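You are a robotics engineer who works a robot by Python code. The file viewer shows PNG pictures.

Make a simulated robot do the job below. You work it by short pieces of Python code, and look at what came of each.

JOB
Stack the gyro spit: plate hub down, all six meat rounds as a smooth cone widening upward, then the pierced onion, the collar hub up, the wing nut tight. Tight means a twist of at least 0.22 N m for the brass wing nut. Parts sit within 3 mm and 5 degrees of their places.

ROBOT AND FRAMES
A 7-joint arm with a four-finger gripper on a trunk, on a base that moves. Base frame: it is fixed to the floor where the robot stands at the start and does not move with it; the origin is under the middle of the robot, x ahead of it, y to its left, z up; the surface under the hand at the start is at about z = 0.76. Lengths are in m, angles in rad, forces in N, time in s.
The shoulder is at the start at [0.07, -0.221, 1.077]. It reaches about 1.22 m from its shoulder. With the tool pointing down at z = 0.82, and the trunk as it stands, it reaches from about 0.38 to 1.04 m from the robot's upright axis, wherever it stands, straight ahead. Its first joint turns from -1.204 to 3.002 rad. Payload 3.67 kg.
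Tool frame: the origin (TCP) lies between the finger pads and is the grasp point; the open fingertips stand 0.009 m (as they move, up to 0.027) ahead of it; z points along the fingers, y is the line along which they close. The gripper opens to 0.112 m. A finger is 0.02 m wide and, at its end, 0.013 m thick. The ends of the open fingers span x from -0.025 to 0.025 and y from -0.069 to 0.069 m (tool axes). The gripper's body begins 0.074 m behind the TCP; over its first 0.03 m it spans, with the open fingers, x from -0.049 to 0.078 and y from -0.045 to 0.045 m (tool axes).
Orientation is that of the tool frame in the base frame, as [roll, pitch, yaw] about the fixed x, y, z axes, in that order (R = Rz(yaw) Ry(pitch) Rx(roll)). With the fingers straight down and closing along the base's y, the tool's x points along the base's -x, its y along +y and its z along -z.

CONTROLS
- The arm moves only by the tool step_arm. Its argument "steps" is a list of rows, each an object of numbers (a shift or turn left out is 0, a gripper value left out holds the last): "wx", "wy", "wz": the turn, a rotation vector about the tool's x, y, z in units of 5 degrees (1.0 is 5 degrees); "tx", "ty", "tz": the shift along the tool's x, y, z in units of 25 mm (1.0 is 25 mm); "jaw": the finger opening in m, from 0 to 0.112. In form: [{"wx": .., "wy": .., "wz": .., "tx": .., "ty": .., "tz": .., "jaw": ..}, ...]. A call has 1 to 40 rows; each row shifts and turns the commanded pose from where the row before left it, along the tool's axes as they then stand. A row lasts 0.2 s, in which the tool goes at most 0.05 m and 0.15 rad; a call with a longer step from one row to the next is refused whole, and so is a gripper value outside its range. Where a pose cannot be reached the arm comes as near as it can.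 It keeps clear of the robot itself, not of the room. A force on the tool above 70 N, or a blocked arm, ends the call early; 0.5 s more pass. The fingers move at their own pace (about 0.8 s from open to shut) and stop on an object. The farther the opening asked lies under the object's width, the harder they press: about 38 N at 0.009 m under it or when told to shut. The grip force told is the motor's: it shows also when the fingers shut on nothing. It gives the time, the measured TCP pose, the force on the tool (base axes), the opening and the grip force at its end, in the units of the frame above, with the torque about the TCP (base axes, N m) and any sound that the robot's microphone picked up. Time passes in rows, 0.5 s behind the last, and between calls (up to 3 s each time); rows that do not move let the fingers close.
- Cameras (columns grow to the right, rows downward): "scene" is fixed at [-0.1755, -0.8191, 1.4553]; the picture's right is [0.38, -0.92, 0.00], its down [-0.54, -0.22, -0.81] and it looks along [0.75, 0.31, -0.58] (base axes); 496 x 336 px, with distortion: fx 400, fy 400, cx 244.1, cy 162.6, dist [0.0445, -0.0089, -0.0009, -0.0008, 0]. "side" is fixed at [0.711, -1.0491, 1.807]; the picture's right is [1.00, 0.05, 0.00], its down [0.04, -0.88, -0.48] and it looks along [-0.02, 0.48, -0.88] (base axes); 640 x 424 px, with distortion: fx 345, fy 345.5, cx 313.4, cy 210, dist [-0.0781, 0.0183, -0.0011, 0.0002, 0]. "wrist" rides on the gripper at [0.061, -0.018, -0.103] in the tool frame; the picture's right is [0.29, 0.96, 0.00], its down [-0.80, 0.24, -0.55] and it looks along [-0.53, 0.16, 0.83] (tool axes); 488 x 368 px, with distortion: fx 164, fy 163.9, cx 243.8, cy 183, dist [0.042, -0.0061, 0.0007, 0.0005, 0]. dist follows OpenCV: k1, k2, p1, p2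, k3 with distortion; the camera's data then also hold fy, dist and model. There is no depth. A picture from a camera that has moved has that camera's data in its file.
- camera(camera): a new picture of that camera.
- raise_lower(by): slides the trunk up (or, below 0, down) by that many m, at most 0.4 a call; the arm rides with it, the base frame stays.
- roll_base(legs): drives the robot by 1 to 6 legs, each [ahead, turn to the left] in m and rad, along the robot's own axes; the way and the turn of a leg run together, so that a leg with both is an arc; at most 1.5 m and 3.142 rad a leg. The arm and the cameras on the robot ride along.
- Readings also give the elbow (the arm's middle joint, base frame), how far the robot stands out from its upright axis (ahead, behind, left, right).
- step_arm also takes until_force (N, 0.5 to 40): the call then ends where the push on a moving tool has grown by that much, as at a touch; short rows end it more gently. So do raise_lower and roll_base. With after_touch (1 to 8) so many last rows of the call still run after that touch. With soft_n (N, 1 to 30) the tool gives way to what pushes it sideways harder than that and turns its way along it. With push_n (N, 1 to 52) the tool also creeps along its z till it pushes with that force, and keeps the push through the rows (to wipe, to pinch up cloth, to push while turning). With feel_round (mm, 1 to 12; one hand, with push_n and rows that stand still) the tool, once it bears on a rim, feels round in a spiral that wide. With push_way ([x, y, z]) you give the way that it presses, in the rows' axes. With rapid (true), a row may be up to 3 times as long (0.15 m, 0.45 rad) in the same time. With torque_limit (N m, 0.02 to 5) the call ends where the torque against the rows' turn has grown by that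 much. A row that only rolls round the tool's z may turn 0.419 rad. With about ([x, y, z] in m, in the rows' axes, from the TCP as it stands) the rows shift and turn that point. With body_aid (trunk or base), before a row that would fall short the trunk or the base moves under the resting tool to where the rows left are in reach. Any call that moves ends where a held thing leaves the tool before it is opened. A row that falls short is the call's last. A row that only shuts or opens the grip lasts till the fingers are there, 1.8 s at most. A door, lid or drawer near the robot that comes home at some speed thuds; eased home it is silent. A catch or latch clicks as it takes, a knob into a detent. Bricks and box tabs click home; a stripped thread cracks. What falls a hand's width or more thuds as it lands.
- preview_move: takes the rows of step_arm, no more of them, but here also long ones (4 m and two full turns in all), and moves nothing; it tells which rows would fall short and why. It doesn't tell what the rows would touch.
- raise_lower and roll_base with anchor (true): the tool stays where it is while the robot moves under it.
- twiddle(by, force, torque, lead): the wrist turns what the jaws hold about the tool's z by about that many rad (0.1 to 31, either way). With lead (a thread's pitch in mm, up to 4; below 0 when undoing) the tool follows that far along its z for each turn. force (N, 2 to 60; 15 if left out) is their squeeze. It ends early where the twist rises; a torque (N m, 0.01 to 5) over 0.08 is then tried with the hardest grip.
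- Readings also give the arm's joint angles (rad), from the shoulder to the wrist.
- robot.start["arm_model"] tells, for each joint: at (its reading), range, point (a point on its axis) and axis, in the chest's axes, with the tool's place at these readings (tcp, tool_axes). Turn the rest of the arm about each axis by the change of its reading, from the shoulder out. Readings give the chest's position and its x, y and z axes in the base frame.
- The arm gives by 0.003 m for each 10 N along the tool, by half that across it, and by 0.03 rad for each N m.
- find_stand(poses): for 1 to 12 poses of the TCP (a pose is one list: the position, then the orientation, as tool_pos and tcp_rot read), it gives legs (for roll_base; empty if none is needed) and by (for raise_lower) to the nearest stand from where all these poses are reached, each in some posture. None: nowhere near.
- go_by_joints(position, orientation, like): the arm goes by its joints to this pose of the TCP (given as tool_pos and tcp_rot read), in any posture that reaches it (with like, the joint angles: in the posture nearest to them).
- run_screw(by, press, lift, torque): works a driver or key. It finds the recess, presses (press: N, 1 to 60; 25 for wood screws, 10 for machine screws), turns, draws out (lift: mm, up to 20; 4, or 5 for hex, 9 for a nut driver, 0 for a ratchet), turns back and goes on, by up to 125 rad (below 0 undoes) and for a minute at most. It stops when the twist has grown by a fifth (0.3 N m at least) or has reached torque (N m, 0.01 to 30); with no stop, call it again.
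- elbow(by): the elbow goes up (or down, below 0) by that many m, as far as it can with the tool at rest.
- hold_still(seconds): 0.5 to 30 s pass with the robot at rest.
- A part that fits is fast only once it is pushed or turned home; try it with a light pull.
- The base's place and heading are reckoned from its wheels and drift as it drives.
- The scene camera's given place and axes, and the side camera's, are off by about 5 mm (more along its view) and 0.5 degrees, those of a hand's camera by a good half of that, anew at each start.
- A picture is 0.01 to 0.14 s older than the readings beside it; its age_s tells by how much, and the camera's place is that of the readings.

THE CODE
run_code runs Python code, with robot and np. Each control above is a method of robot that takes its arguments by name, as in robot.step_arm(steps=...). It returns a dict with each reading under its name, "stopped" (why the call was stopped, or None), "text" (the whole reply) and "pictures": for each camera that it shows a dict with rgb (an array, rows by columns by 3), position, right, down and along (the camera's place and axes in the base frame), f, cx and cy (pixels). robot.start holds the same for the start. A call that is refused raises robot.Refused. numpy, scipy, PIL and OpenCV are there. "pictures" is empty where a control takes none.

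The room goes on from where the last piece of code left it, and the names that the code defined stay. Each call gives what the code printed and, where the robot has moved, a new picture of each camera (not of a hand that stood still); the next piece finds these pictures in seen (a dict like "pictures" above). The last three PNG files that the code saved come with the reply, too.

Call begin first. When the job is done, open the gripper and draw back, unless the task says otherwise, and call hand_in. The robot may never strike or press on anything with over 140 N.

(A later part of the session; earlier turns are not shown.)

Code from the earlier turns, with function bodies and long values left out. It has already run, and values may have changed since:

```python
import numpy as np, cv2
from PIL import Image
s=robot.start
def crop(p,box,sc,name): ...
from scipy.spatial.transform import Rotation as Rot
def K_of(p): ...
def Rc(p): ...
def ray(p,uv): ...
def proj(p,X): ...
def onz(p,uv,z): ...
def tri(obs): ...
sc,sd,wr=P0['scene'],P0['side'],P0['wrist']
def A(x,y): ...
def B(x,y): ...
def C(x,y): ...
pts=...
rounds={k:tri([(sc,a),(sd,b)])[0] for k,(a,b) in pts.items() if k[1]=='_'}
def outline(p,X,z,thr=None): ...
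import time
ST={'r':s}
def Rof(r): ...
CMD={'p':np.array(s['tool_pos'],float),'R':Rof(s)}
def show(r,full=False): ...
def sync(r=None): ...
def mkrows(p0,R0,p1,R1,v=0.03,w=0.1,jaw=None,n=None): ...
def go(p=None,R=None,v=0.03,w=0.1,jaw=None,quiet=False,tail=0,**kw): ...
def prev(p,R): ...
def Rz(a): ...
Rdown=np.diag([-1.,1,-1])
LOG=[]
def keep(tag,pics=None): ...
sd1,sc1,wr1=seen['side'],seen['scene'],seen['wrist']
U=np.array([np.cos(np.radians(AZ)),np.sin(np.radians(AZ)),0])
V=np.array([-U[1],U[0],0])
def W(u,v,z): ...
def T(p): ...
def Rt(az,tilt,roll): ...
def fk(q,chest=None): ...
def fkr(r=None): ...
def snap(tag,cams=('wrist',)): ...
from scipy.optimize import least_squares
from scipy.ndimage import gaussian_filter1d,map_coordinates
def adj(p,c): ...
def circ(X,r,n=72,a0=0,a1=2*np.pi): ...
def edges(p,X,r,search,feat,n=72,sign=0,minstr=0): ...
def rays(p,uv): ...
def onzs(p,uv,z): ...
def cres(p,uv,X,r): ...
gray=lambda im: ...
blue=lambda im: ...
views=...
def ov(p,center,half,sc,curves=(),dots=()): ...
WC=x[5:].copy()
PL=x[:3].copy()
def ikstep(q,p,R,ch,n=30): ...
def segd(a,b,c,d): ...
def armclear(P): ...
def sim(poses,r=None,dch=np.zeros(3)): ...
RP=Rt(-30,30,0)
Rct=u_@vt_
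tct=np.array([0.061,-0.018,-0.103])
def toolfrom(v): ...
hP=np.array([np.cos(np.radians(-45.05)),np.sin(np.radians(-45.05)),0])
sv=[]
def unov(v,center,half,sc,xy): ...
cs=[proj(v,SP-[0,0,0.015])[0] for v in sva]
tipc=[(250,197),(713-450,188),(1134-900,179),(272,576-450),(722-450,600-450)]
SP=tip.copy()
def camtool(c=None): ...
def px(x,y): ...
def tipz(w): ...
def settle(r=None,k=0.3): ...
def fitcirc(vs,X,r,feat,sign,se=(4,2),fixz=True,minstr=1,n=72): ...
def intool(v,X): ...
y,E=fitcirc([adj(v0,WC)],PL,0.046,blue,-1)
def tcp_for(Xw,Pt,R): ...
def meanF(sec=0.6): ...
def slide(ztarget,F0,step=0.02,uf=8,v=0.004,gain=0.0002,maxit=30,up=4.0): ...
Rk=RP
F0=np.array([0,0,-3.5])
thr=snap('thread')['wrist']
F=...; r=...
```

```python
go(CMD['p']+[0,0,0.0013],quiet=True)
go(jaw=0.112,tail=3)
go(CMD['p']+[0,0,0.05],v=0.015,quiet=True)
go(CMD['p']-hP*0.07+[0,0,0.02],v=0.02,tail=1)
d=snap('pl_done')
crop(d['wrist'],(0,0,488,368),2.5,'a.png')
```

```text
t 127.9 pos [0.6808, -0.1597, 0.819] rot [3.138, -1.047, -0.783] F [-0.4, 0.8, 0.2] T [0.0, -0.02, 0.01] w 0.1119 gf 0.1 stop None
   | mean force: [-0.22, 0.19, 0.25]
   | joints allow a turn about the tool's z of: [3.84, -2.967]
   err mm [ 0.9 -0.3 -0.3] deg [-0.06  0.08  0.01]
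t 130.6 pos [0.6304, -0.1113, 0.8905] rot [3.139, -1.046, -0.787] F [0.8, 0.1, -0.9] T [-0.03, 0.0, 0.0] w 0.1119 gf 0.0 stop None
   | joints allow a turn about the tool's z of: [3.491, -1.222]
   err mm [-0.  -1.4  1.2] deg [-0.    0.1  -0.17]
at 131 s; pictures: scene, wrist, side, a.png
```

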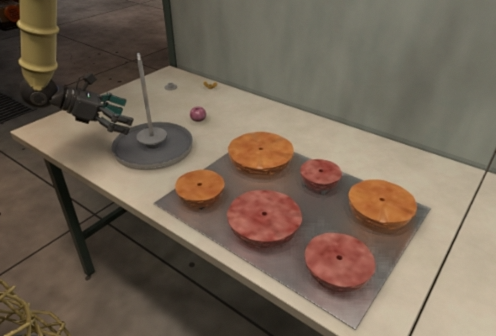

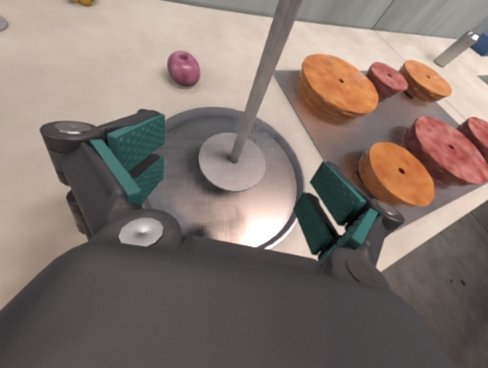

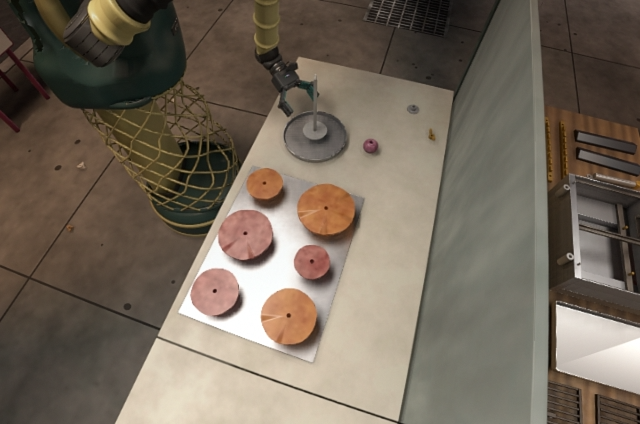

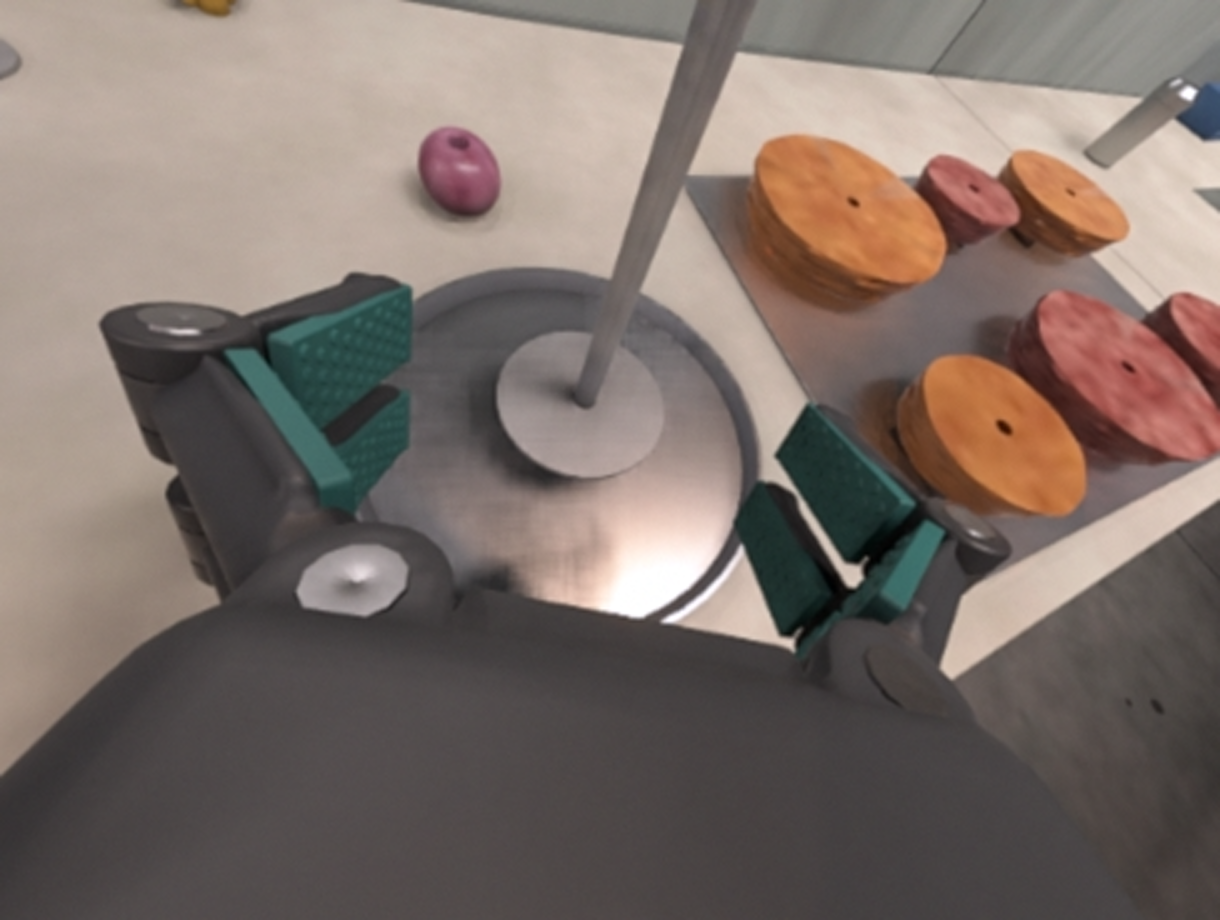

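```python
go(CMD['p']-hP*0.04+[0,0,0.05],v=0.02,quiet=True)
go(CMD['p']*[1,1,0]+[0,0,1.17],v=0.03,quiet=True)
RD0=Rt(0,90,0)
sim([([0.66,-0.36,1.15],Rt(0,60,0)),(W(0.83,-0.29,0.92),Rt(0,75,0)),(W(0.83,-0.48,0.9),Rt(0,75,0)),(W(0.83,-0.65,0.92),Rt(0,75,0)),(W(0.60,-0.65,0.92),Rt(0,75,0)),(W(0.60,-0.46,0.92),Rt(0,75,0)),(W(0.60,-0.26,0.92),Rt(0,75,0))])
```

```text
p [ 0.66 -0.36  1.15] q [ 2.84  0.79  0.23  2.23 -1.63 -0.81 -1.77] elbow [ 0.22 -0.58  1.58] axis-to-spit 0.313 err 0.0001
p [ 0.7262 -0.4956  0.92  ] q [ 2.36  0.89  0.22  1.85 -1.48 -0.66 -2.18] elbow [ 0.33 -0.62  1.45] axis-to-spit 0.309 err 0.0
p [ 0.6769 -0.6791  0.9   ] q [ 2.52  1.16  0.06  1.7  -1.42 -0.73 -2.6 ] elbow [ 0.22 -0.7   1.38] axis-to-spit 0.372 err 0.0
p [ 0.6328 -0.8432  0.92  ] q [ 2.77  1.35 -0.08  1.46 -1.33 -0.89 -3.  ] elbow [ 0.15 -0.73  1.32] axis-to-spit 0.552 err 0.0
p [ 0.4106 -0.7835  0.92  ] q [ 2.97  0.92 -0.98  1.96 -0.99 -0.33 -3.  ] elbow [ 0.14 -0.65  1.52] axis-to-spit 0.634 err 0.1172
p [ 0.46 -0.6   0.92] q [ 2.66  0.57 -0.67  2.24 -0.98  0.07 -2.75] elbow [ 0.29 -0.52  1.6 ] axis-to-spit 0.511 err 0.0457
p [ 0.5119 -0.4069  0.92  ] q [ 2.45  0.14 -0.38  2.4  -0.66  0.26 -2.58] elbow [ 0.42 -0.31  1.61] axis-to-spit 0.329 err 0.0001
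at 134 s; pictures: scene, wrist, side
```

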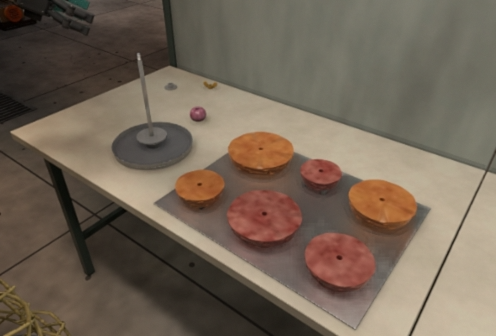

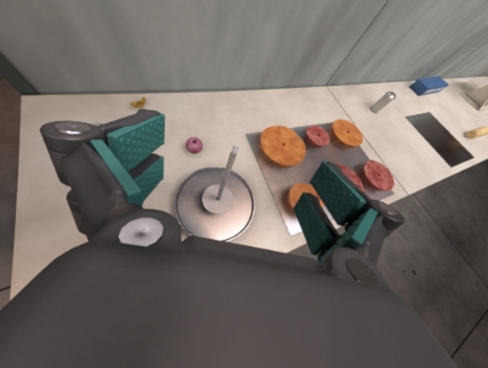

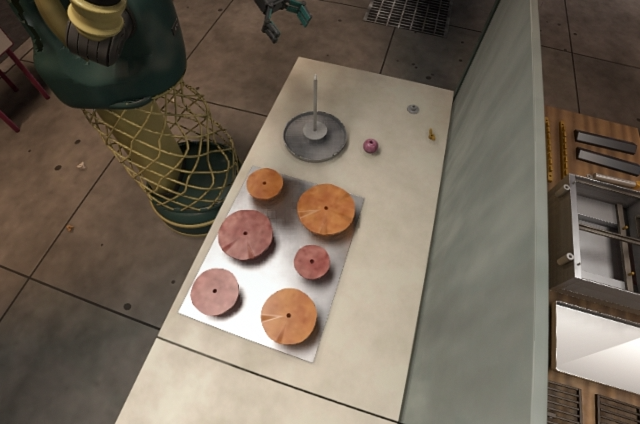

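```python
for roll in (90,-90):
    print('roll',roll)
    mid=Rt(-30,30,roll/2) if roll==90 else Rt(-30,30,roll/2)
    sim([(W(0.45,-0.1,1.15),Rt(-15,20,roll)),(W(0.45,-0.26,1.0),Rt(0,10,roll)),(W(0.45,-0.26,0.8),Rt(0,5,roll)),(W(0.56,-0.26,0.8),Rt(0,5,roll)),(W(0.56,-0.65,0.8),Rt(0,5,roll)),(W(0.78,-0.65,0.8),Rt(0,12,roll)),(W(0.78,-0.29,0.8),Rt(0,12,roll)),(W(0.6,-0.29,1.12),Rt(0,0,roll)),(W(0.64,0.02,1.12),Rt(0,0,roll)),(W(0.64,0.02,0.85),Rt(0,0,roll))],dch=np.array([-0.25,0,0]))
```

```text
roll 90
p [ 0.4086 -0.2134  1.15  ] q [ 2.5   0.36  0.52  2.42 -2.3  -1.47  0.99] elbow [ 0.14 -0.39  1.61] axis-to-spit 0.482 err 0.0
p [ 0.3671 -0.3679  1.    ] q [ 2.04 -0.38 -0.46  2.48 -2.86 -1.6   2.23] elbow [ 0.27 -0.05  1.42] axis-to-spit 0.475 err 0.0362
p [ 0.3671 -0.3679  0.8   ] q [ 1.6  -0.27 -0.38  2.16 -2.69 -1.8   2.16] elbow [ 0.33 -0.1   1.21] axis-to-spit 0.379 err 0.0
p [ 0.4733 -0.3965  0.8   ] q [ 1.65 -0.24 -0.45  1.97 -2.77 -1.58  2.12] elbow [ 0.33 -0.11  1.24] axis-to-spit 0.35 err 0.0
p [ 0.372  -0.7731  0.8   ] q [ 1.24  0.12 -1.    1.67 -2.86 -1.67  2.67] elbow [ 0.3  -0.31  1.05] axis-to-spit 0.353 err 0.0001
p [ 0.5845 -0.8302  0.8   ] q [ 1.12  0.14 -1.34  1.18 -2.86 -1.12  2.9 ] elbow [ 0.28 -0.33  1.  ] axis-to-spit 0.409 err 0.0001
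p [ 0.6779 -0.4826  0.8   ] q [ 1.25 -0.4  -1.26  1.5  -2.76 -0.91  2.73] elbow [ 0.28 -0.05  1.06] axis-to-spit 0.298 err 0.0208
p [ 0.5041 -0.4359  1.12  ] q [ 2.07 -0.4  -0.74  2.24 -2.86 -1.39  2.39] elbow [ 0.26 -0.04  1.44] axis-to-spit 0.301 err 0.0731
p [ 0.6232 -0.1469  1.12  ] q [ 2.35 -0.4  -0.02  1.97 -2.57 -1.13  1.64] elbow [ 0.19 -0.02  1.54] axis-to-spit 0.285 err 0.0485
p [ 0.6232 -0.1469  0.85  ] q [ 1.82 -0.38 -0.11  1.71 -2.53 -1.38  1.68] elbow [ 0.3  -0.03  1.32] axis-to-spit 0.279 err 0.0001
roll -90
p [ 0.4086 -0.2134  1.15  ] q [ 2.67 -0.04  0.28  2.42 -2.25 -1.12 -1.84] elbow [ 0.09 -0.19  1.68] axis-to-spit 0.482 err 0.0
p [ 0.3671 -0.3679  1.    ] q [ 2.02 -0.4  -0.49  2.48 -2.86 -1.59 -0.88] elbow [ 0.27 -0.03  1.41] axis-to-spit 0.473 err 0.0242
p [ 0.3671 -0.3679  0.8   ] q [ 1.59 -0.3  -0.4   2.16 -2.67 -1.79 -0.95] elbow [ 0.32 -0.08  1.21] axis-to-spit 0.382 err 0.0
p [ 0.4733 -0.3965  0.8   ] q [ 1.63 -0.27 -0.47  1.97 -2.75 -1.57 -1.  ] elbow [ 0.33 -0.1   1.23] axis-to-spit 0.351 err 0.0
p [ 0.372  -0.7731  0.8   ] q [ 1.24  0.12 -1.    1.67 -2.86 -1.67 -0.47] elbow [ 0.3  -0.31  1.05] axis-to-spit 0.353 err 0.0001
p [ 0.5845 -0.8302  0.8   ] q [ 1.12  0.14 -1.34  1.18 -2.86 -1.12 -0.24] elbow [ 0.28 -0.33  1.  ] axis-to-spit 0.409 err 0.0001
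p [ 0.6779 -0.4826  0.8   ] q [ 1.25 -0.4  -1.26  1.5  -2.76 -0.91 -0.41] elbow [ 0.28 -0.05  1.06] axis-to-spit 0.298 err 0.0206
p [ 0.5041 -0.4359  1.12  ] q [ 2.07 -0.4  -0.74  2.24 -2.86 -1.39 -0.75] elbow [ 0.26 -0.04  1.44] axis-to-spit 0.302 err 0.073
p [ 0.6232 -0.1469  1.12  ] q [ 2.35 -0.4  -0.02  1.97 -2.57 -1.13 -1.5 ] elbow [ 0.19 -0.02  1.54] axis-to-spit 0.285 err 0.0485
p [ 0.6232 -0.1469  0.85  ] q [ 1.82 -0.38 -0.11  1.71 -2.53 -1.38 -1.47] elbow [ 0.3  -0.03  1.31] axis-to-spit 0.279 err 0.0001
at 134 s; pictures: none, as the robot has not moved
```

```python
sim([([0.68,-0.36,1.18],Rt(-30,90,0)),([0.72,-0.45,1.10],Rz(60)@Rdown),([0.72,-0.45,1.05],Rdown)])
go([0.62,-0.25,1.19],Rt(-30,55,0),quiet=True)
go([0.68,-0.36,1.17],Rt(-30,90,0),quiet=True)
go([0.72,-0.45,1.10],Rz(60)@Rdown,w=0.14,quiet=True)
go([0.80,-0.50,1.05],Rdown,w=0.14,tail=1);print(ST['r']['joint angles'])
pre=snap('pre_base',('wrist','scene','side'))
r0=ST['r']
r=robot.roll_base(legs=[[-0.25,0]]);ST['r']=r;show(r,True);sync(r)
```

```text
p [ 0.68 -0.36  1.18] q [ 2.59  0.87  0.56  1.89 -1.04 -1.3  -1.73] elbow [ 0.28 -0.61  1.51] axis-to-spit 0.326 err 0.0001
p [ 0.72 -0.45  1.1 ] q [ 2.56  0.8   0.3   1.76 -0.97 -1.1  -0.66] elbow [ 0.3  -0.59  1.52] axis-to-spit 0.386 err 0.0
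p [ 0.72 -0.45  1.05] q [ 2.54  0.64  0.11  1.78 -0.8  -0.89  0.28] elbow [ 0.34 -0.53  1.56] axis-to-spit 0.359 err 0.0
t 144.2 pos [0.7978, -0.4985, 1.052] rot [3.139, 0.0, 3.139] F [0.1, 1.0, 0.0] T [0.0, 0.0, 0.0] w 0.1119 gf 0.0 stop None
   | joints allow a turn about the tool's z of: [4.014, -3.316]
   err mm [-2.2  1.5  2. ] deg [ 0.15 -0.   -0.15]
[2.395, 0.628, 0.166, 1.501, -0.702, -0.983, 0.112]
t 146.6 pos [0.5377, -0.5031, 1.0519] rot [3.139, -0.002, 3.135] F [0.2, -0.4, -0.4] T [0.02, -0.01, 0.01] w 0.1119 gf 0.1 stop None
   | time_s: 146.6
   | tool_pos: [0.5377, -0.5031, 1.0519]
   | tcp_rot: [3.139, -0.002, 3.135]
   | force: [0.2, -0.4, -0.4]
   | torque: [0.02, -0.01, 0.01]
   | width: 0.1119
   | grasp_force: 0.1
   | joint angles: [2.395, 0.628, 0.166, 1.501, -0.702, -0.983, 0.11]
   | elbow: [0.1249, -0.523, 1.5189]
   | trunk travel left (down, up): [-0.679, 0.161]
   | robot x, y, heading: [-0.2593, -0.0004, -0.005]
   | stands out: [0.857, 0.28, 0.3, 0.609]
   | chest position: [-0.2591, 0.0001, 1.2316]
   | chest axes: [[1.0, -0.0052, -0.0004], [0.0052, 1.0, 0.001], [0.0004, -0.001, 1.0]]
at 147 s; pictures: scene, wrist, side
```

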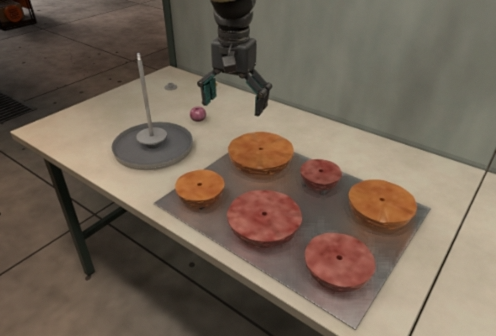

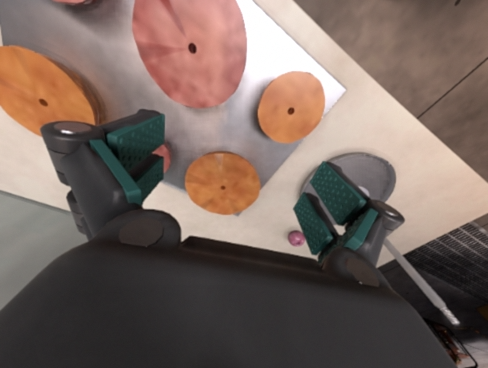

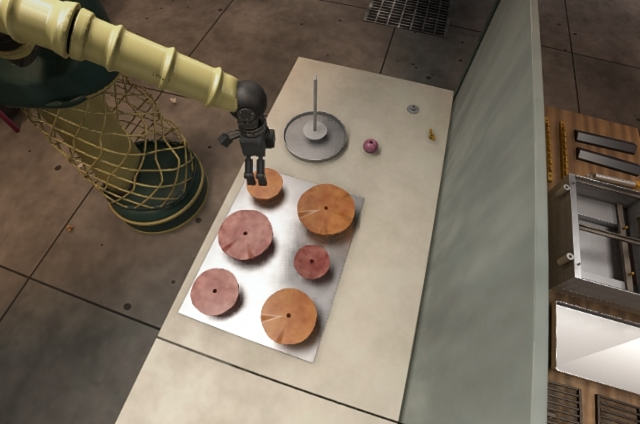

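```python
RX={k:np.r_[X[:2]+[0.006,0.003],0.809] for k,X in rounds.items()}
sur=[]
seq=[('o_s',0,0.89),('o_s',-80,0.91),('r_l',-90,0.93),('r_l',20,0.91),('r_m',30,0.90),('r_m',-70,0.91),('o_m',-80,0.91),('o_m',40,0.90),('r_s',90,0.87),('r_s',0,0.86),('r_s',-100,0.88),('o_l',-80,0.93),('o_l',10,0.92)]
for k,yaw,z in seq:
    R=Rz(yaw-15)@Rdown;p=np.r_[RX[k][:2],z]-R[:,0]*0.02
    r=go(p,R,w=0.14,tail=2,quiet=True);v=snap('sur_'+k)['wrist'];sur.append((k,v,r))
    print(k,yaw,((r['tool_pos']-p)*1000).round(1),r['joint angles'],round(armclear(fkr()[0]),2))
ims=[x_[1]['rgb'][:260] for x_ in sur]
Image.fromarray(np.vstack([np.hstack(ims[i:i+3]) for i in (0,3,6,9)])).save('a.png')
```

```text
o_s 0 [-1.2  0.3 -1.7] [2.171, 0.48, 0.155, 1.564, -0.653, -0.688, 0.471] 0.29
o_s -80 [-1.6 -0.3 -0.1] [2.236, 0.274, -0.115, 1.62, -0.136, -0.586, 1.482] 0.32
r_l -90 [ 1.9 -0.6 -1.8] [2.281, 0.494, -0.257, 1.51, -0.173, -0.679, 1.421] 0.51
r_l 20 [-0.4 -1.5  0.9] [2.243, 0.759, 0.122, 1.47, -0.787, -0.829, -0.066] 0.48
r_m 30 [-1.6  2.   3.6] [2.288, 0.979, 0.072, 1.309, -0.852, -0.932, -0.483] 0.66
r_m -70 [-0.1  0.   3.3] [2.288, 0.808, -0.23, 1.281, -0.408, -0.819, 0.97] 0.7
o_m -80 [-49.6  13.8   1.5] [1.532, 0.679, 0.115, 0.138, -0.091, -1.401, 0.939] 0.61
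o_m 40 [-52.8  12.1   3.2] [1.614, 0.672, 0.194, 0.293, -0.229, -1.316, -1.089] 0.6
r_s 90 [-60.4  13.7   0.1] [1.833, 0.616, 0.278, 0.838, -0.501, -1.026, -1.62] 0.48
r_s 0 [-60.5  15.6   2.1] [1.759, 0.518, 0.049, 0.679, -0.166, -1.059, -0.208] 0.48
r_s -100 [-58.1  14.7   1.7] [1.838, 0.435, -0.269, 0.808, 0.178, -1.012, 1.377] 0.49
o_l -80 [-67.   17.3   0.6] [1.993, 0.232, -0.211, 1.061, 0.12, -0.923, 1.243] 0.35
o_l 10 [-67.7  16.7   2.2] [1.955, 0.363, 0.096, 0.984, -0.269, -0.967, -0.115] 0.33
at 185 s; pictures: scene, wrist, side, a.png
```

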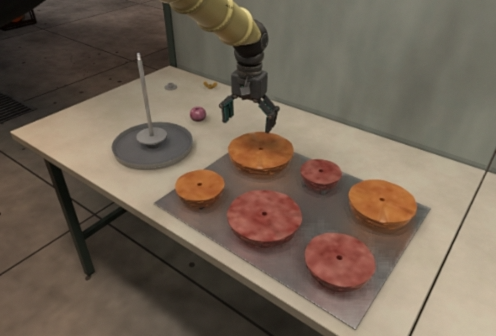

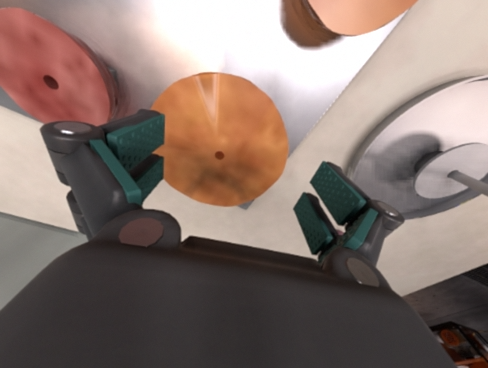

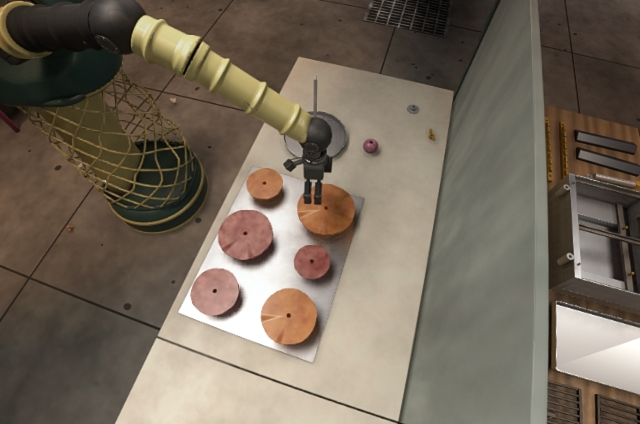

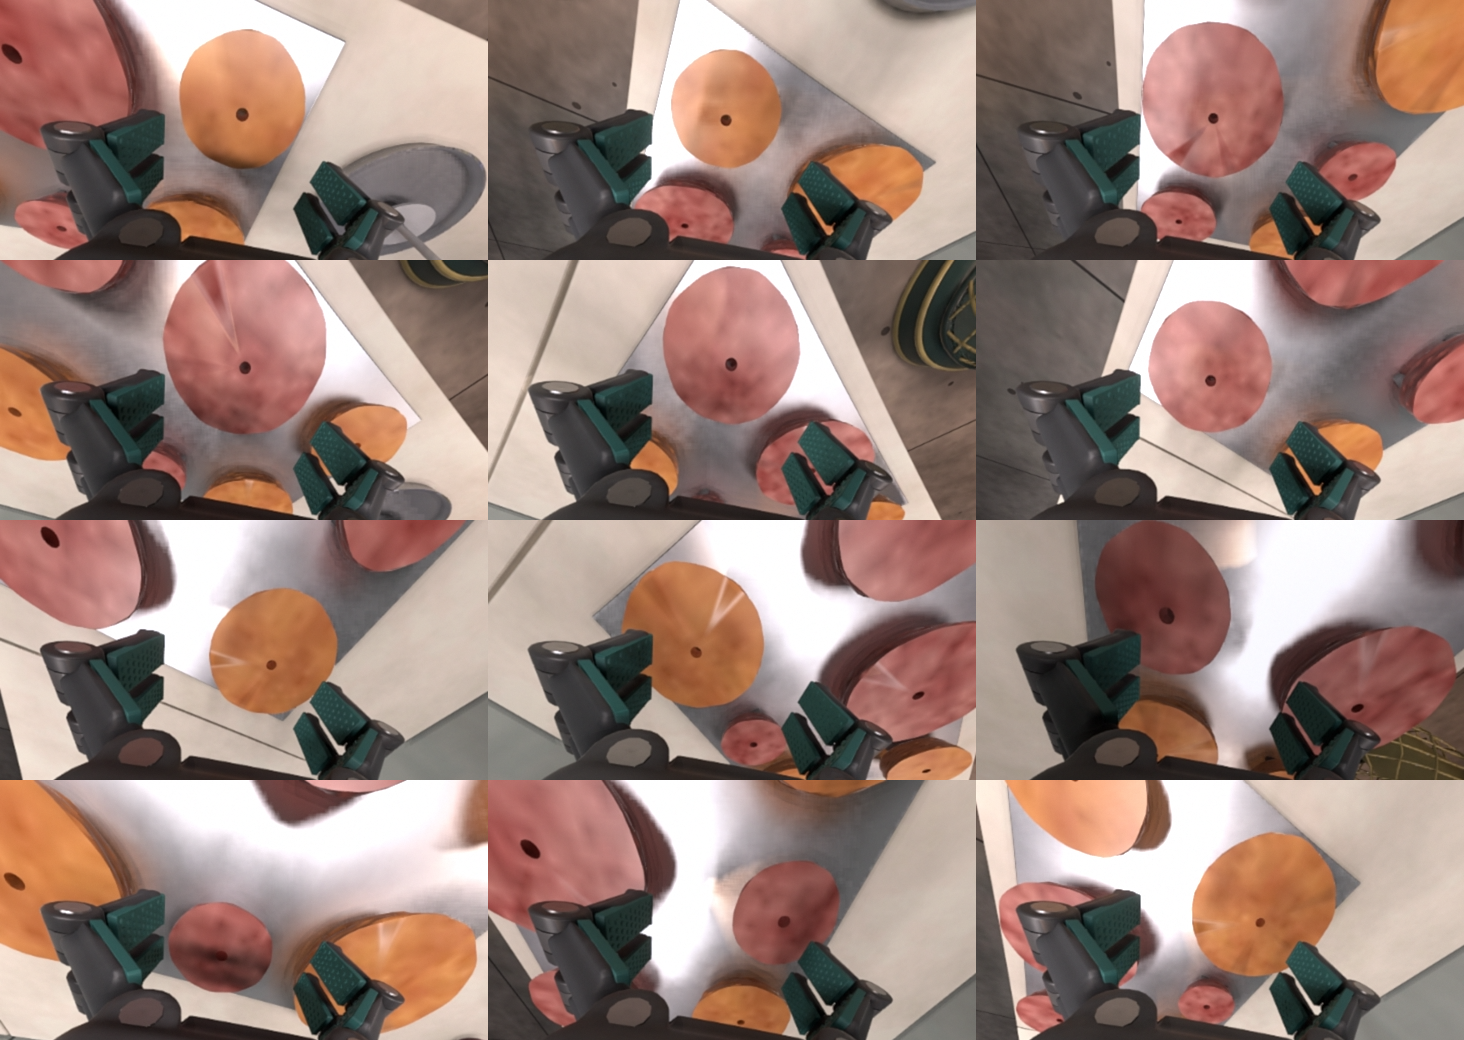

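```python
print(sur[6][2]['text'][-500:]);print(np.degrees(Rot.from_matrix(Rof(ST['r'])@CMD['R'].T).as_rotvec()))
class Off(Exception):pass
def sync(r=None):
    r=r or ST['r'];v=robot.camera(camera='wrist')['pictures']['wrist'];pc,Rcam=toolfrom(v)
    CMD['p']=(np.array(r['tool_pos'],float)+pc)/2;CMD['R']=Rot.from_matrix([Rof(r),Rcam]).mean().as_matrix()
def go(p=None,R=None,v=0.03,w=0.1,jaw=None,quiet=False,tail=0,free=False,**kw):
    p=CMD['p'].copy() if p is None else np.array(p,float); R=CMD['R'].copy() if R is None else R
    p0,R0=CMD['p'].copy(),CMD['R'].copy()
    rows=mkrows(p0,R0,p,R,v,w,jaw)+[{'tx':0.}]*tail
    for i in range(0,len(rows),40):
        r=robot.step_arm(steps=rows[i:i+40],**kw);ST['r']=r
        if r['stopped'] or 'short' in r['text']: break
    e=np.array(r['tool_pos'])-p;er=Rot.from_matrix(Rof(r)@R.T).as_rotvec()
    bad=('short' in r['text']) or (not r['stopped'] and not kw and (np.linalg.norm(e)>0.009 or np.linalg.norm(er)>0.04))
    if not quiet or r['stopped'] or bad:
        show(r); print('   err mm',(e*1000).round(1),'deg',np.degrees(er).round(2))
    if bad: sync(r);raise Off('fell short')
    if r['stopped']:
        if 'on the row' in r['stopped'] and np.linalg.norm(p-p0)>1e-6:
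            dd=p-p0;t=np.clip((np.array(r['tool_pos'])-p0)@dd/(dd@dd),0,1)
            CMD['p']=p0+t*dd;CMD['R']=R0@Rot.from_rotvec(t*Rot.from_matrix(R0.T@R).as_rotvec()).as_matrix()
        else:
            sync(r)
            if not kw: raise Off(r['stopped'])
    else:
        CMD['p']=p;CMD['R']=R
        if free:   # in free air: blend the readings into my estimate of the commanded pose
            CMD['p']=p+0.3*e;CMD['R']=Rot.from_rotvec(0.3*er).as_matrix()@R
    return r
sync()
def blob(v,X,rad=0.006):
    uv=proj(v,X)[0];dist=(np.array(X)-v['position'])@v['along']
    if dist<0.03 or not(8<uv[0]<v['rgb'].shape[1]-8 and 8<uv[1]<v['rgb'].shape[0]-8):return None
    rp=max(1.5,rad*v['f']/dist);g=v['rgb'][...,0].astype(np.float32)
    dog=cv2.GaussianBlur(g,(0,0),rp*2.0)-cv2.GaussianBlur(g,(0,0),rp*0.6)
    S=int(0.012*v['f']/dist)+3;x0,y0=int(round(uv[0])),int(round(uv[1]))
    xa,ya=max(0,x0-S),max(0,y0-S);sub=dog[ya:y0+S+1,xa:x0+S+1];j,i=np.unravel_index(np.argmax(sub),sub.shape);cx,cy=xa+i,ya+j
    S=int(rp*2.2)+2
    if cx<S or cy<S or cx+S>=g.shape[1] or cy+S>=g.shape[0]:return None
    pa=g[cy-S:cy+S+1,cx-S:cx+S+1];col=v['rgb'][cy-S:cy+S+1,cx-S:cx+S+1].astype(float)
    bd=np.r_[col[0],col[-1],col[:,0],col[:,-1]]
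    if (bd[:,0]-bd[:,2]).min()<15 or (bd[:,0]-bd[:,1]).min()<10:return None
    bg=np.median(bd[:,0]);mn=pa.min()
    if bg-mn<0.18*bg:return None
    wg=np.clip((bg-pa)/(bg-mn)-0.25,0,0.35);yy,xx=np.mgrid[-S:S+1,-S:S+1]
    return np.array([cx+(wg*xx).sum()/wg.sum(),cy+(wg*yy).sum()/wg.sum()])
names=list(RX)
obs=[]
for i,(k,v,r) in enumerate(sur):
    for n in names:
        b=blob(adj(v,WC),RX[n])
        if b is not None: obs.append((i,n,b))
print(len(obs),[(n,sum(o[1]==n for o in obs)) for n in names])
for n in names:
    oo=[(adj(sur[i][1],WC),b) for i,m,b in obs if m==n];print(n,*tri(oo))
```

```text
115, 0.138, -0.091, -1.401, 0.939]
elbow: [0.2126, -0.5452, 1.1816]
out of reach, approached as far as the arm can: row 7 (row 7: the arm is stretched; short by 0.025 m and 0.017 rad)
joints allow a turn about the tool's z of: [2.094, -4.014]
trunk travel left (down, up): [-0.679, 0.161]
robot x, y, heading: [-0.2591, -0.0004, -0.005]
stands out: [0.93, 0.28, 0.3, 0.905]
chest position: [-0.2585, 0.0009, 1.2312]
chest axes: [[1.0, -0.0051, -0.0003], [0.0051, 1.0, 0.0012], [0.0003, -0.0012, 1.0]]
[ 0.0765 -0.2345  2.7317]
25 [('o_s', 3), ('o_l', 2), ('r_s', 8), ('o_m', 3), ('r_l', 6), ('r_m', 3)]
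o_s [ 0.5111 -0.4122  0.8089] [0.001, 0.0006, 0.0007]
o_l [ 0.724  -0.4988  0.82  ] [0.0017, 0.0017]
r_s [ 0.6873 -0.6892  0.8101] [0.0007, 0.0017, 0.0007, 0.0015, 0.002, 0.0026, 0.0007, 0.0009]
o_m [ 0.6286 -0.8531  0.8102] [0.0006, 0.0012, 0.0012]
r_l [ 0.4714 -0.604   0.8095] [0.0013, 0.0008, 0.0006, 0.0014, 0.0015, 0.0006]
r_m [ 0.4059 -0.7922  0.8123] [0.0004, 0.0006, 0.0002]
at 185 s; pictures: none, as the robot has not moved
```

```python
i_base=[i for i,l in enumerate(LOG) if l[0]=='pre_base'][0]
H1={n:tri([(adj(sur[i][1],WC),b) for i,m,b in obs if m==n])[0] for n in names}
for n in names:H1[n][2]=0.81
VW=[(wr,0,s)]+[(l[1]['wrist'],0 if i<=i_base else 1,l[2]) for i,l in enumerate(LOG) if 'wrist' in l[1] and not l[0].startswith('jaw0.0') and l[0] not in('t','p2','thread2')]
# average the two pose readings for each view
def fuse(v,r):
    pc,Rcam=toolfrom(v);p=(pc+np.array(r['tool_pos']))/2;R=Rot.from_matrix([Rcam,Rof(r)]).mean().as_matrix()
    q=dict(v);q['position']=p+R@tct;q['right'],q['down'],q['along']=Rct@R.T;return q
VF=[fuse(v,r) for v,e,r in VW]
OB=[]
for i,(v,e,r) in enumerate(VW):
    for n in names:
        X=H1[n]+(np.array([0.01,0.006,0]) if e==0 else 0)
        b=blob(adj(v,WC),X)
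        if b is not None:OB.append((i,n,b))
idx=lambda v:[i for i,w in enumerate(VW) if w[0] is v][0]
for v,c,xy in zip(sv,cs,tipc): OB.append((idx(v),'tip',unov(v,c,45,5,xy)))
for v,(e1,e2) in zip(views,E if len(E)==len(views) else [(edges(adj(v,WC),PL,0.046,2,blue,sign=-1,minstr=1),edges(adj(v,WC),PL,0.0062,2,gray,n=24,sign=1,minstr=6)) for v in views]):
    if len(e2)>20 and any(w[0] is v for w in VW):
        va=adj(v,WC);y=least_squares(lambda y:cres(va,e2,np.r_[y,PL[2]],0.0062),PL[:2],loss='soft_l1',f_scale=0.3,x_scale=1e-3).x
        OB.append((idx(v),'plate',proj(va,np.r_[y,PL[2]])[0]))
print(len(VW),len(OB))
def avgpic(cam,n=4):
    ps=[robot.camera(camera=cam)['pictures'][cam] for i in range(n)];q=dict(ps[0]);q['rgb']=np.mean([p['rgb'] for p in ps],0).round().astype(np.uint8);return q
FO=[]
for cn,pp in(('scene',sc),('side',sd)):
    for n in names:
        X=rounds[n];b=blob(pp,X)
        FO.append((cn,n,b));print(cn,n,b,pts[n][0 if cn=='scene' else 1])
```

```text
38 98
scene o_s [199.1135 183.9796] (199.125, 183.875)
scene o_l [260.4277 148.0669] (260.375, 148.375)
scene r_s [320.6971 170.2753] (320.625, 170.375)
scene o_m [381.6879 199.0434] (381.625, 198.875)
scene r_l [263.921  213.3205] (264.125, 213.125)
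scene r_m [338.8054 256.9691] (338.875, 257.125)
side o_s [263.9279 182.7309] (264.5, 183)
side o_l [325.6209 207.5819] (326, 208)
side r_s [311.4674 260.9571] (312, 261)
side o_m [288.3304 315.0734] (289, 315.5)
side r_l [244.8017 232.905 ] (245, 233.5)
side r_m [214.406  290.4968] (215, 291)
at 185 s; pictures: none, as the robot has not moved
```

```python
scA,sdA=pre['scene'],pre['side']
Image.fromarray(np.hstack([ov(sc,(138,55),12,20),ov(sd1,(315,76),12,20),ov(sc,(177,97),12,20)])).save('a.png')
Image.fromarray(np.hstack([ov(sd,(390,121),12,20),ov(scA,(152,135),20,12),ov(sdA,(315,131),20,12)])).save('b.png')
```

```text
at 185 s; pictures: a.png, b.png
```

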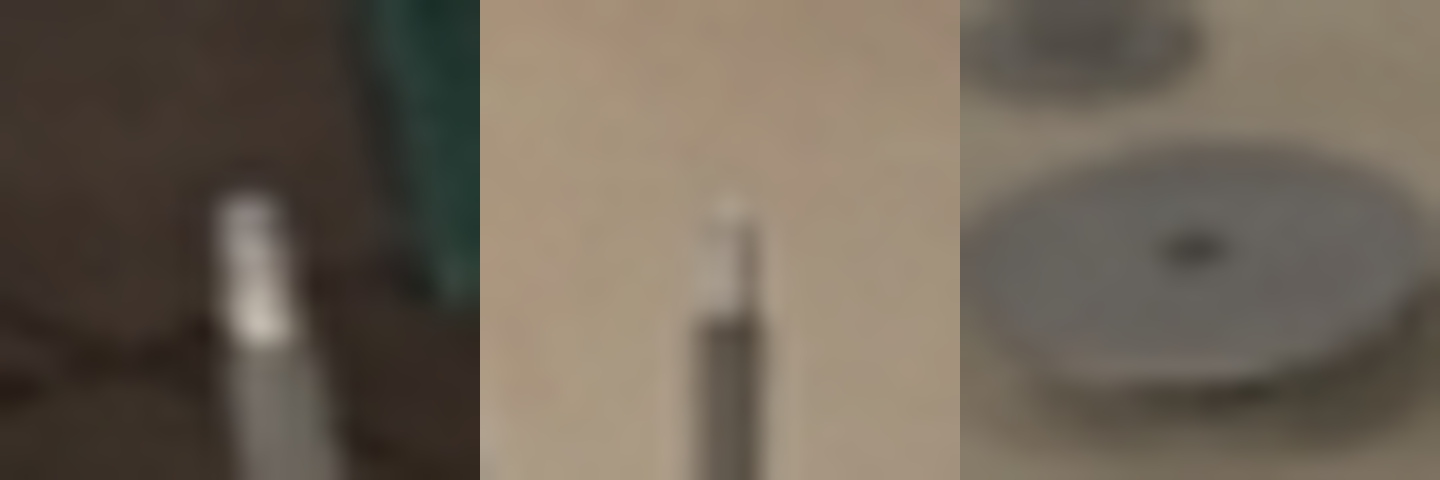

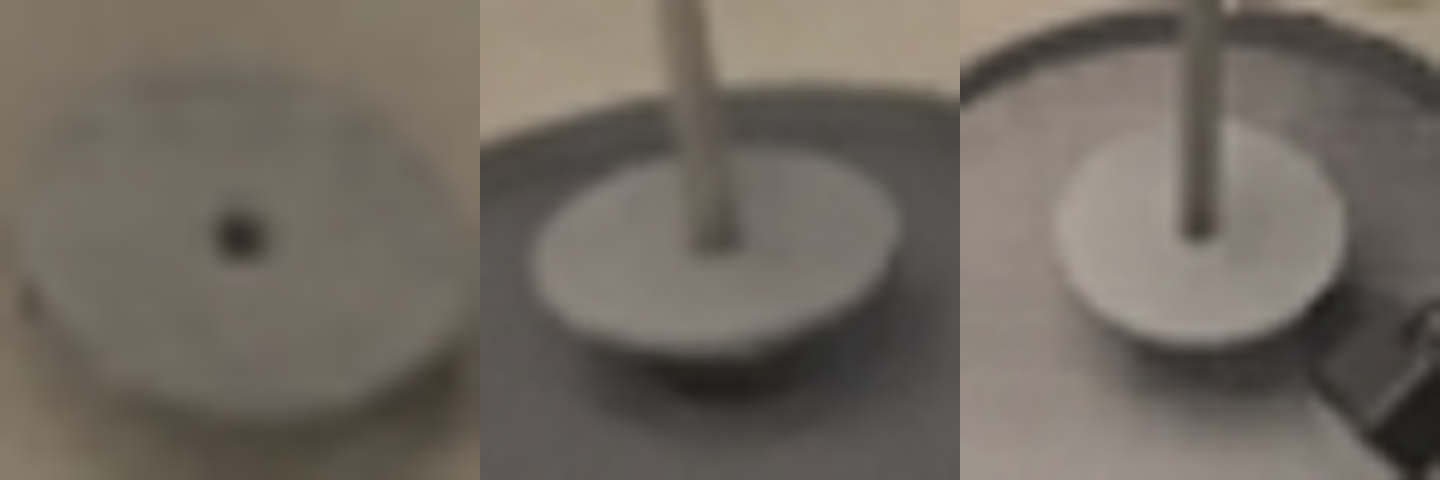

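```python
FO=[f_ for f_ in FO if f_[1] in names]
FO+=[('scene','tip',unov(sc,(138,55),12,20,(246,203))),('side','tip',unov(sd,(315,76),12,20,(728-480,207))),
('scene','plate',unov(sc,(177,97),12,20,(1194-960,247))),('side','plate',unov(sd,(390,121),12,20,(240,236))),
('scene','ptop',unov(sc,(152,135),20,12,(716-480,247))),('side','ptop',unov(sd,(315,131),20,12,(1199-960,229)))]
PN=names+['tip','plate']
X0=np.array([H1[n] for n in names]+[SP-[0.01,0.006,0],PL-[0.01,0.006,0]])
nv=len(VF)
def to0(X,t): # new frame -> old frame
    return Rot.from_euler('z',t[2]).as_matrix()@(X-[0.6,-0.4,0])+[0.6+t[0],-0.4+t[1],t[3]]
def unpack(y):
    return y[:6],y[6:12],y[12:18],y[18:22],y[22:22+3*len(PN)].reshape(-1,3),y[22+3*len(PN):].reshape(-1,6)
def pj(p,X):
    Xc=Rc(p)@(X-p['position']);a=Xc[:2]/Xc[2];r2=a@a;k1,k2,p1,p2,k3=p['dist'];f_=1+k1*r2+k2*r2*r2
    return np.array([p['f']*(a[0]*f_+2*p1*a[0]*a[1]+p2*(r2+2*a[0]**2))+p['cx'],p['fy']*(a[1]*f_+p1*(r2+2*a[1]**2)+2*p2*a[0]*a[1])+p['cy']])
def fb(y):
    wc,c1,c2,t,X,dv=unpack(y);o=[]
    XX=dict(zip(PN,X));XX['ptop']=np.r_[XX['tip'][:2],0.8055]
    cams={}
    for i,n,b in OB:
        if i not in cams:cams[i]=adj(VF[i],wc+dv[i])
        o.append((pj(cams[i],to0(XX[n],t) if VW[i][1]==0 else XX[n])-b)/0.3)
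    fc={'scene':adj(sc,c1),'side':adj(sd,c2)}
    for cn,n,b in FO:o.append((pj(fc[cn],XX[n])-b)/0.25)
    o+=[wc[:3]/0.003,wc[3:]/0.006,c1[:3]/0.008,c1[3:]/0.01,c2[:3]/0.008,c2[3:]/0.01,[t[3]/0.0005],(dv[:,:3]/0.0006).ravel(),(dv[:,3:]/0.001).ravel(),(X[:6,2]-X[:6,2].mean())/0.001]
    return np.concatenate(o)
y0=np.r_[WC,np.zeros(12),0.01,0.006,0,0,X0.ravel(),np.zeros(nv*6)]
t0=time.time();so=least_squares(fb,y0,loss='soft_l1',x_scale=1e-3,max_nfev=25);print(time.time()-t0,so.cost)
wc,c1,c2,t01,X,dv=unpack(so.x)
print('wc',wc[:3]*1000,np.degrees(wc[3:]));print(c1[:3]*1000,np.degrees(c1[3:]),c2[:3]*1000,np.degrees(c2[3:]));print(t01)
for n,xx in zip(PN,X):print(n,xx,T(xx))
res=so.fun[:2*len(OB)].reshape(-1,2)*0.3;print(np.median(np.abs(res)),np.abs(res).max());print((so.fun[2*len(OB):2*(len(OB)+len(FO))].reshape(-1,2)*0.25).T)
```

```text
40.63839626312256 134.03141294942003
wc [ 2.9736 -0.4859  1.9075] [ 0.3953  0.0668 -0.2325]
[  1.0533   5.5391 -13.6874] [ 0.2882 -0.1042 -0.1775] [-5.6326  5.7344 -0.0677] [ 0.1461 -0.261  -0.0288]
[ 0.0061  0.0023  0.0043 -0.0001]
o_s [ 0.511  -0.4122  0.8107] [ 0.6005 -0.2653  0.8107]
o_l [ 0.7255 -0.4999  0.811 ] [ 0.8305 -0.2944  0.811 ]
r_s [ 0.6872 -0.6881  0.8103] [ 0.8423 -0.4861  0.8103]
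o_m [ 0.629  -0.853   0.8097] [ 0.8289 -0.6604  0.8097]
r_l [ 0.4712 -0.6039  0.8103] [ 0.6118 -0.4608  0.8103]
r_m [ 0.4064 -0.7935  0.8093] [ 0.5985 -0.6608  0.8093]
tip [ 0.6739 -0.1621  1.065 ] [0.6929 0.0184 1.065 ]
plate [ 0.9699 -0.0747  0.7813] [0.9561 0.1797 0.7813]
0.08538058318946184 8.223727515119322
[[ 0.0762 -0.1858  0.1052 -0.0437 -0.0743  0.06    0.032   0.0934 -0.036  -0.0846 -0.0259  0.0192 -0.0646  0.0086 -0.0576  0.0416  0.1697 -0.0433]
 [-0.098   0.0148  0.0032 -0.039  -0.122   0.2737 -0.1096 -0.1655  0.1054 -0.022  -0.0128  0.062   0.0167  0.1256  0.089  -0.1435 -0.0697  0.1513]]
at 185 s; pictures: none, as the robot has not moved
```

```python
WC=wc.copy();FC={'scene':c1.copy(),'side':c2.copy()};HX=dict(zip(PN,X.copy()));SP=HX['tip'].copy()
def cal_(name,p): return adj(p,WC if name=='wrist' else FC[name])
def topview(v,Xc,half=0.11,res=0.0005):
    g=np.arange(-half,half,res);uu,vv=np.meshgrid(-g,-g,indexing='ij')
    Pw=Xc+uu.reshape(-1,1)*U+vv.reshape(-1,1)*V
    uv=proj(v,Pw).astype(np.float32).reshape(len(g),len(g),2)
    return cv2.remap(v['rgb'],uv[...,0],uv[...,1],cv2.INTER_CUBIC)
redn=lambda im:(im[...,0]-0.5*im[...,1]-0.5*im[...,2])
def radii(v,Xc,r0):
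    out=[]
    F=redn(v['rgb'].astype(float))/(v['rgb'].astype(float).mean(2)+20)
    for a in np.radians(np.arange(0,360,10)):
        rr=np.arange(r0-0.008,r0+0.008,0.0001);dd=U*np.cos(a)+V*np.sin(a)
        uv=proj(v,Xc+rr[:,None]*dd);g=gaussian_filter1d(map_coordinates(F,[uv[:,1],uv[:,0]],order=1),8,order=1,mode='nearest')
        out.append(rr[np.argmin(g)])
    return np.array(out)
D0={'r_s':.109,'o_s':.126,'r_m':.141,'o_m':.156,'r_l':.174,'o_l':.19};ims=[];RAD={}
for n,i in [('r_s',9),('o_s',0),('r_m',4),('o_m',6),('r_l',2),('o_l',11)]:
    v=adj(sur[i][1],WC);b=blob(v,HX[n]);Xc=onz(v,b,0.8103) if b is not None else HX[n]
    rr=radii(v,Xc,D0[n]/2);RAD[n]=rr;dd=rr[:18]+rr[18:];print(n,(dd*1000).round(0),np.median(dd).round(4))
    ims.append(topview(v,Xc))
for i in (8,10):
    v=adj(sur[i][1],WC);b=blob(v,HX['r_s']);rr=radii(v,onz(v,b,0.8103),0.0545);print(((rr[:18]+rr[18:])*1000).round(1))
Image.fromarray(np.vstack([np.hstack(ims[:3]),np.hstack(ims[3:])])).save('a.png')
sim([(W(0.62,-0.40,1.0),Rt(0,80,180)),(W(0.48,-0.40,0.98),Rt(0,10,180)),(W(0.42,-0.40,0.95),Rt(0,5,90)),(W(0.42,-0.40,0.79),Rt(0,5,90))])
sim([(W(0.62,-0.40,1.0),Rt(0,80,180)),(W(0.48,-0.40,0.98),Rt(0,10,180)),(W(0.42,-0.40,0.95),Rt(0,5,-90)),(W(0.42,-0.40,0.79),Rt(0,5,-90))])
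```

```text
r_s [111. 111. 109. 110. 110. 108. 109. 110. 110. 109. 109. 110. 109. 110. 110. 112. 110. 110.] 0.1098
o_s [124. 125. 124. 124. 125. 125. 125. 125. 125. 124. 124. 125. 125. 125. 124. 124. 124. 124.] 0.1245
r_m [140. 140. 140. 141. 141. 141. 140. 140. 140. 140. 140. 140. 140. 140. 140. 140. 140. 140.] 0.14
o_m [156. 154. 158. 157. 157. 157. 157. 157. 156. 156. 156. 157. 156. 159. 158. 156. 156. 156.] 0.1565
r_l [173. 173. 173. 173. 173. 173. 173. 173. 173. 173. 173. 174. 172. 172. 172. 173. 172. 173.] 0.1726
o_l [182. 189. 188. 190. 190. 189. 189. 190. 191. 192. 192. 191. 193. 191. 189. 190. 191. 195.] 0.1899
[109.4 109.  109.3 109.6 109.  109.  112.8 108.8 109.7 109.4 109.6 109.2 109.3 109.3 109.2 109.7 108.9 108.8]
[109.5 109.3 108.5 108.3 108.7 108.1 108.5 109.8 110.  110.2 108.8 108.7 108.7 109.1 106.8 110.  109.9 108.9]
p [ 0.4949 -0.5473  1.    ] q [ 2.44  0.45 -0.2   1.68 -0.34 -0.51  0.07] elbow [ 0.14 -0.46  1.57] axis-to-spit 0.344 err 0.0001
p [ 0.3597 -0.5109  0.98  ] q [ 2.25  0.48 -0.36  2.32 -0.33  1.55 -0.05] elbow [ 0.18 -0.48  1.5 ] axis-to-spit 0.473 err 0.0001
p [ 0.3017 -0.4953  0.95  ] q [ 1.83 -0.01 -0.58  2.37  0.04  1.94 -0.99] elbow [ 0.32 -0.24  1.34] axis-to-spit 0.451 err 0.0
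p [ 0.3017 -0.4953  0.79  ] q [ 1.55  0.07 -0.43  2.12  0.15  1.97 -1.06] elbow [ 0.33 -0.28  1.2 ] axis-to-spit 0.389 err 0.0
p [ 0.4949 -0.5473  1.    ] q [ 2.44  0.45 -0.2   1.68 -0.34 -0.51  0.07] elbow [ 0.14 -0.46  1.57] axis-to-spit 0.344 err 0.0001
p [ 0.3597 -0.5109  0.98  ] q [ 2.25  0.48 -0.36  2.32 -0.33  1.55 -0.05] elbow [ 0.18 -0.48  1.5 ] axis-to-spit 0.473 err 0.0001
p [ 0.3017 -0.4953  0.95  ] q [ 2.36  1.16 -0.2   2.37 -0.65  1.47  0.88] elbow [-0.03 -0.7   1.35] axis-to-spit 0.607 err 0.0
p [ 0.3017 -0.4953  0.79  ] q [ 1.65  1.1   0.26  2.12 -0.73  1.61  0.98] elbow [ 0.05 -0.68  1.22] axis-to-spit 0.647 err 0.0001
at 185 s; pictures: a.png
```

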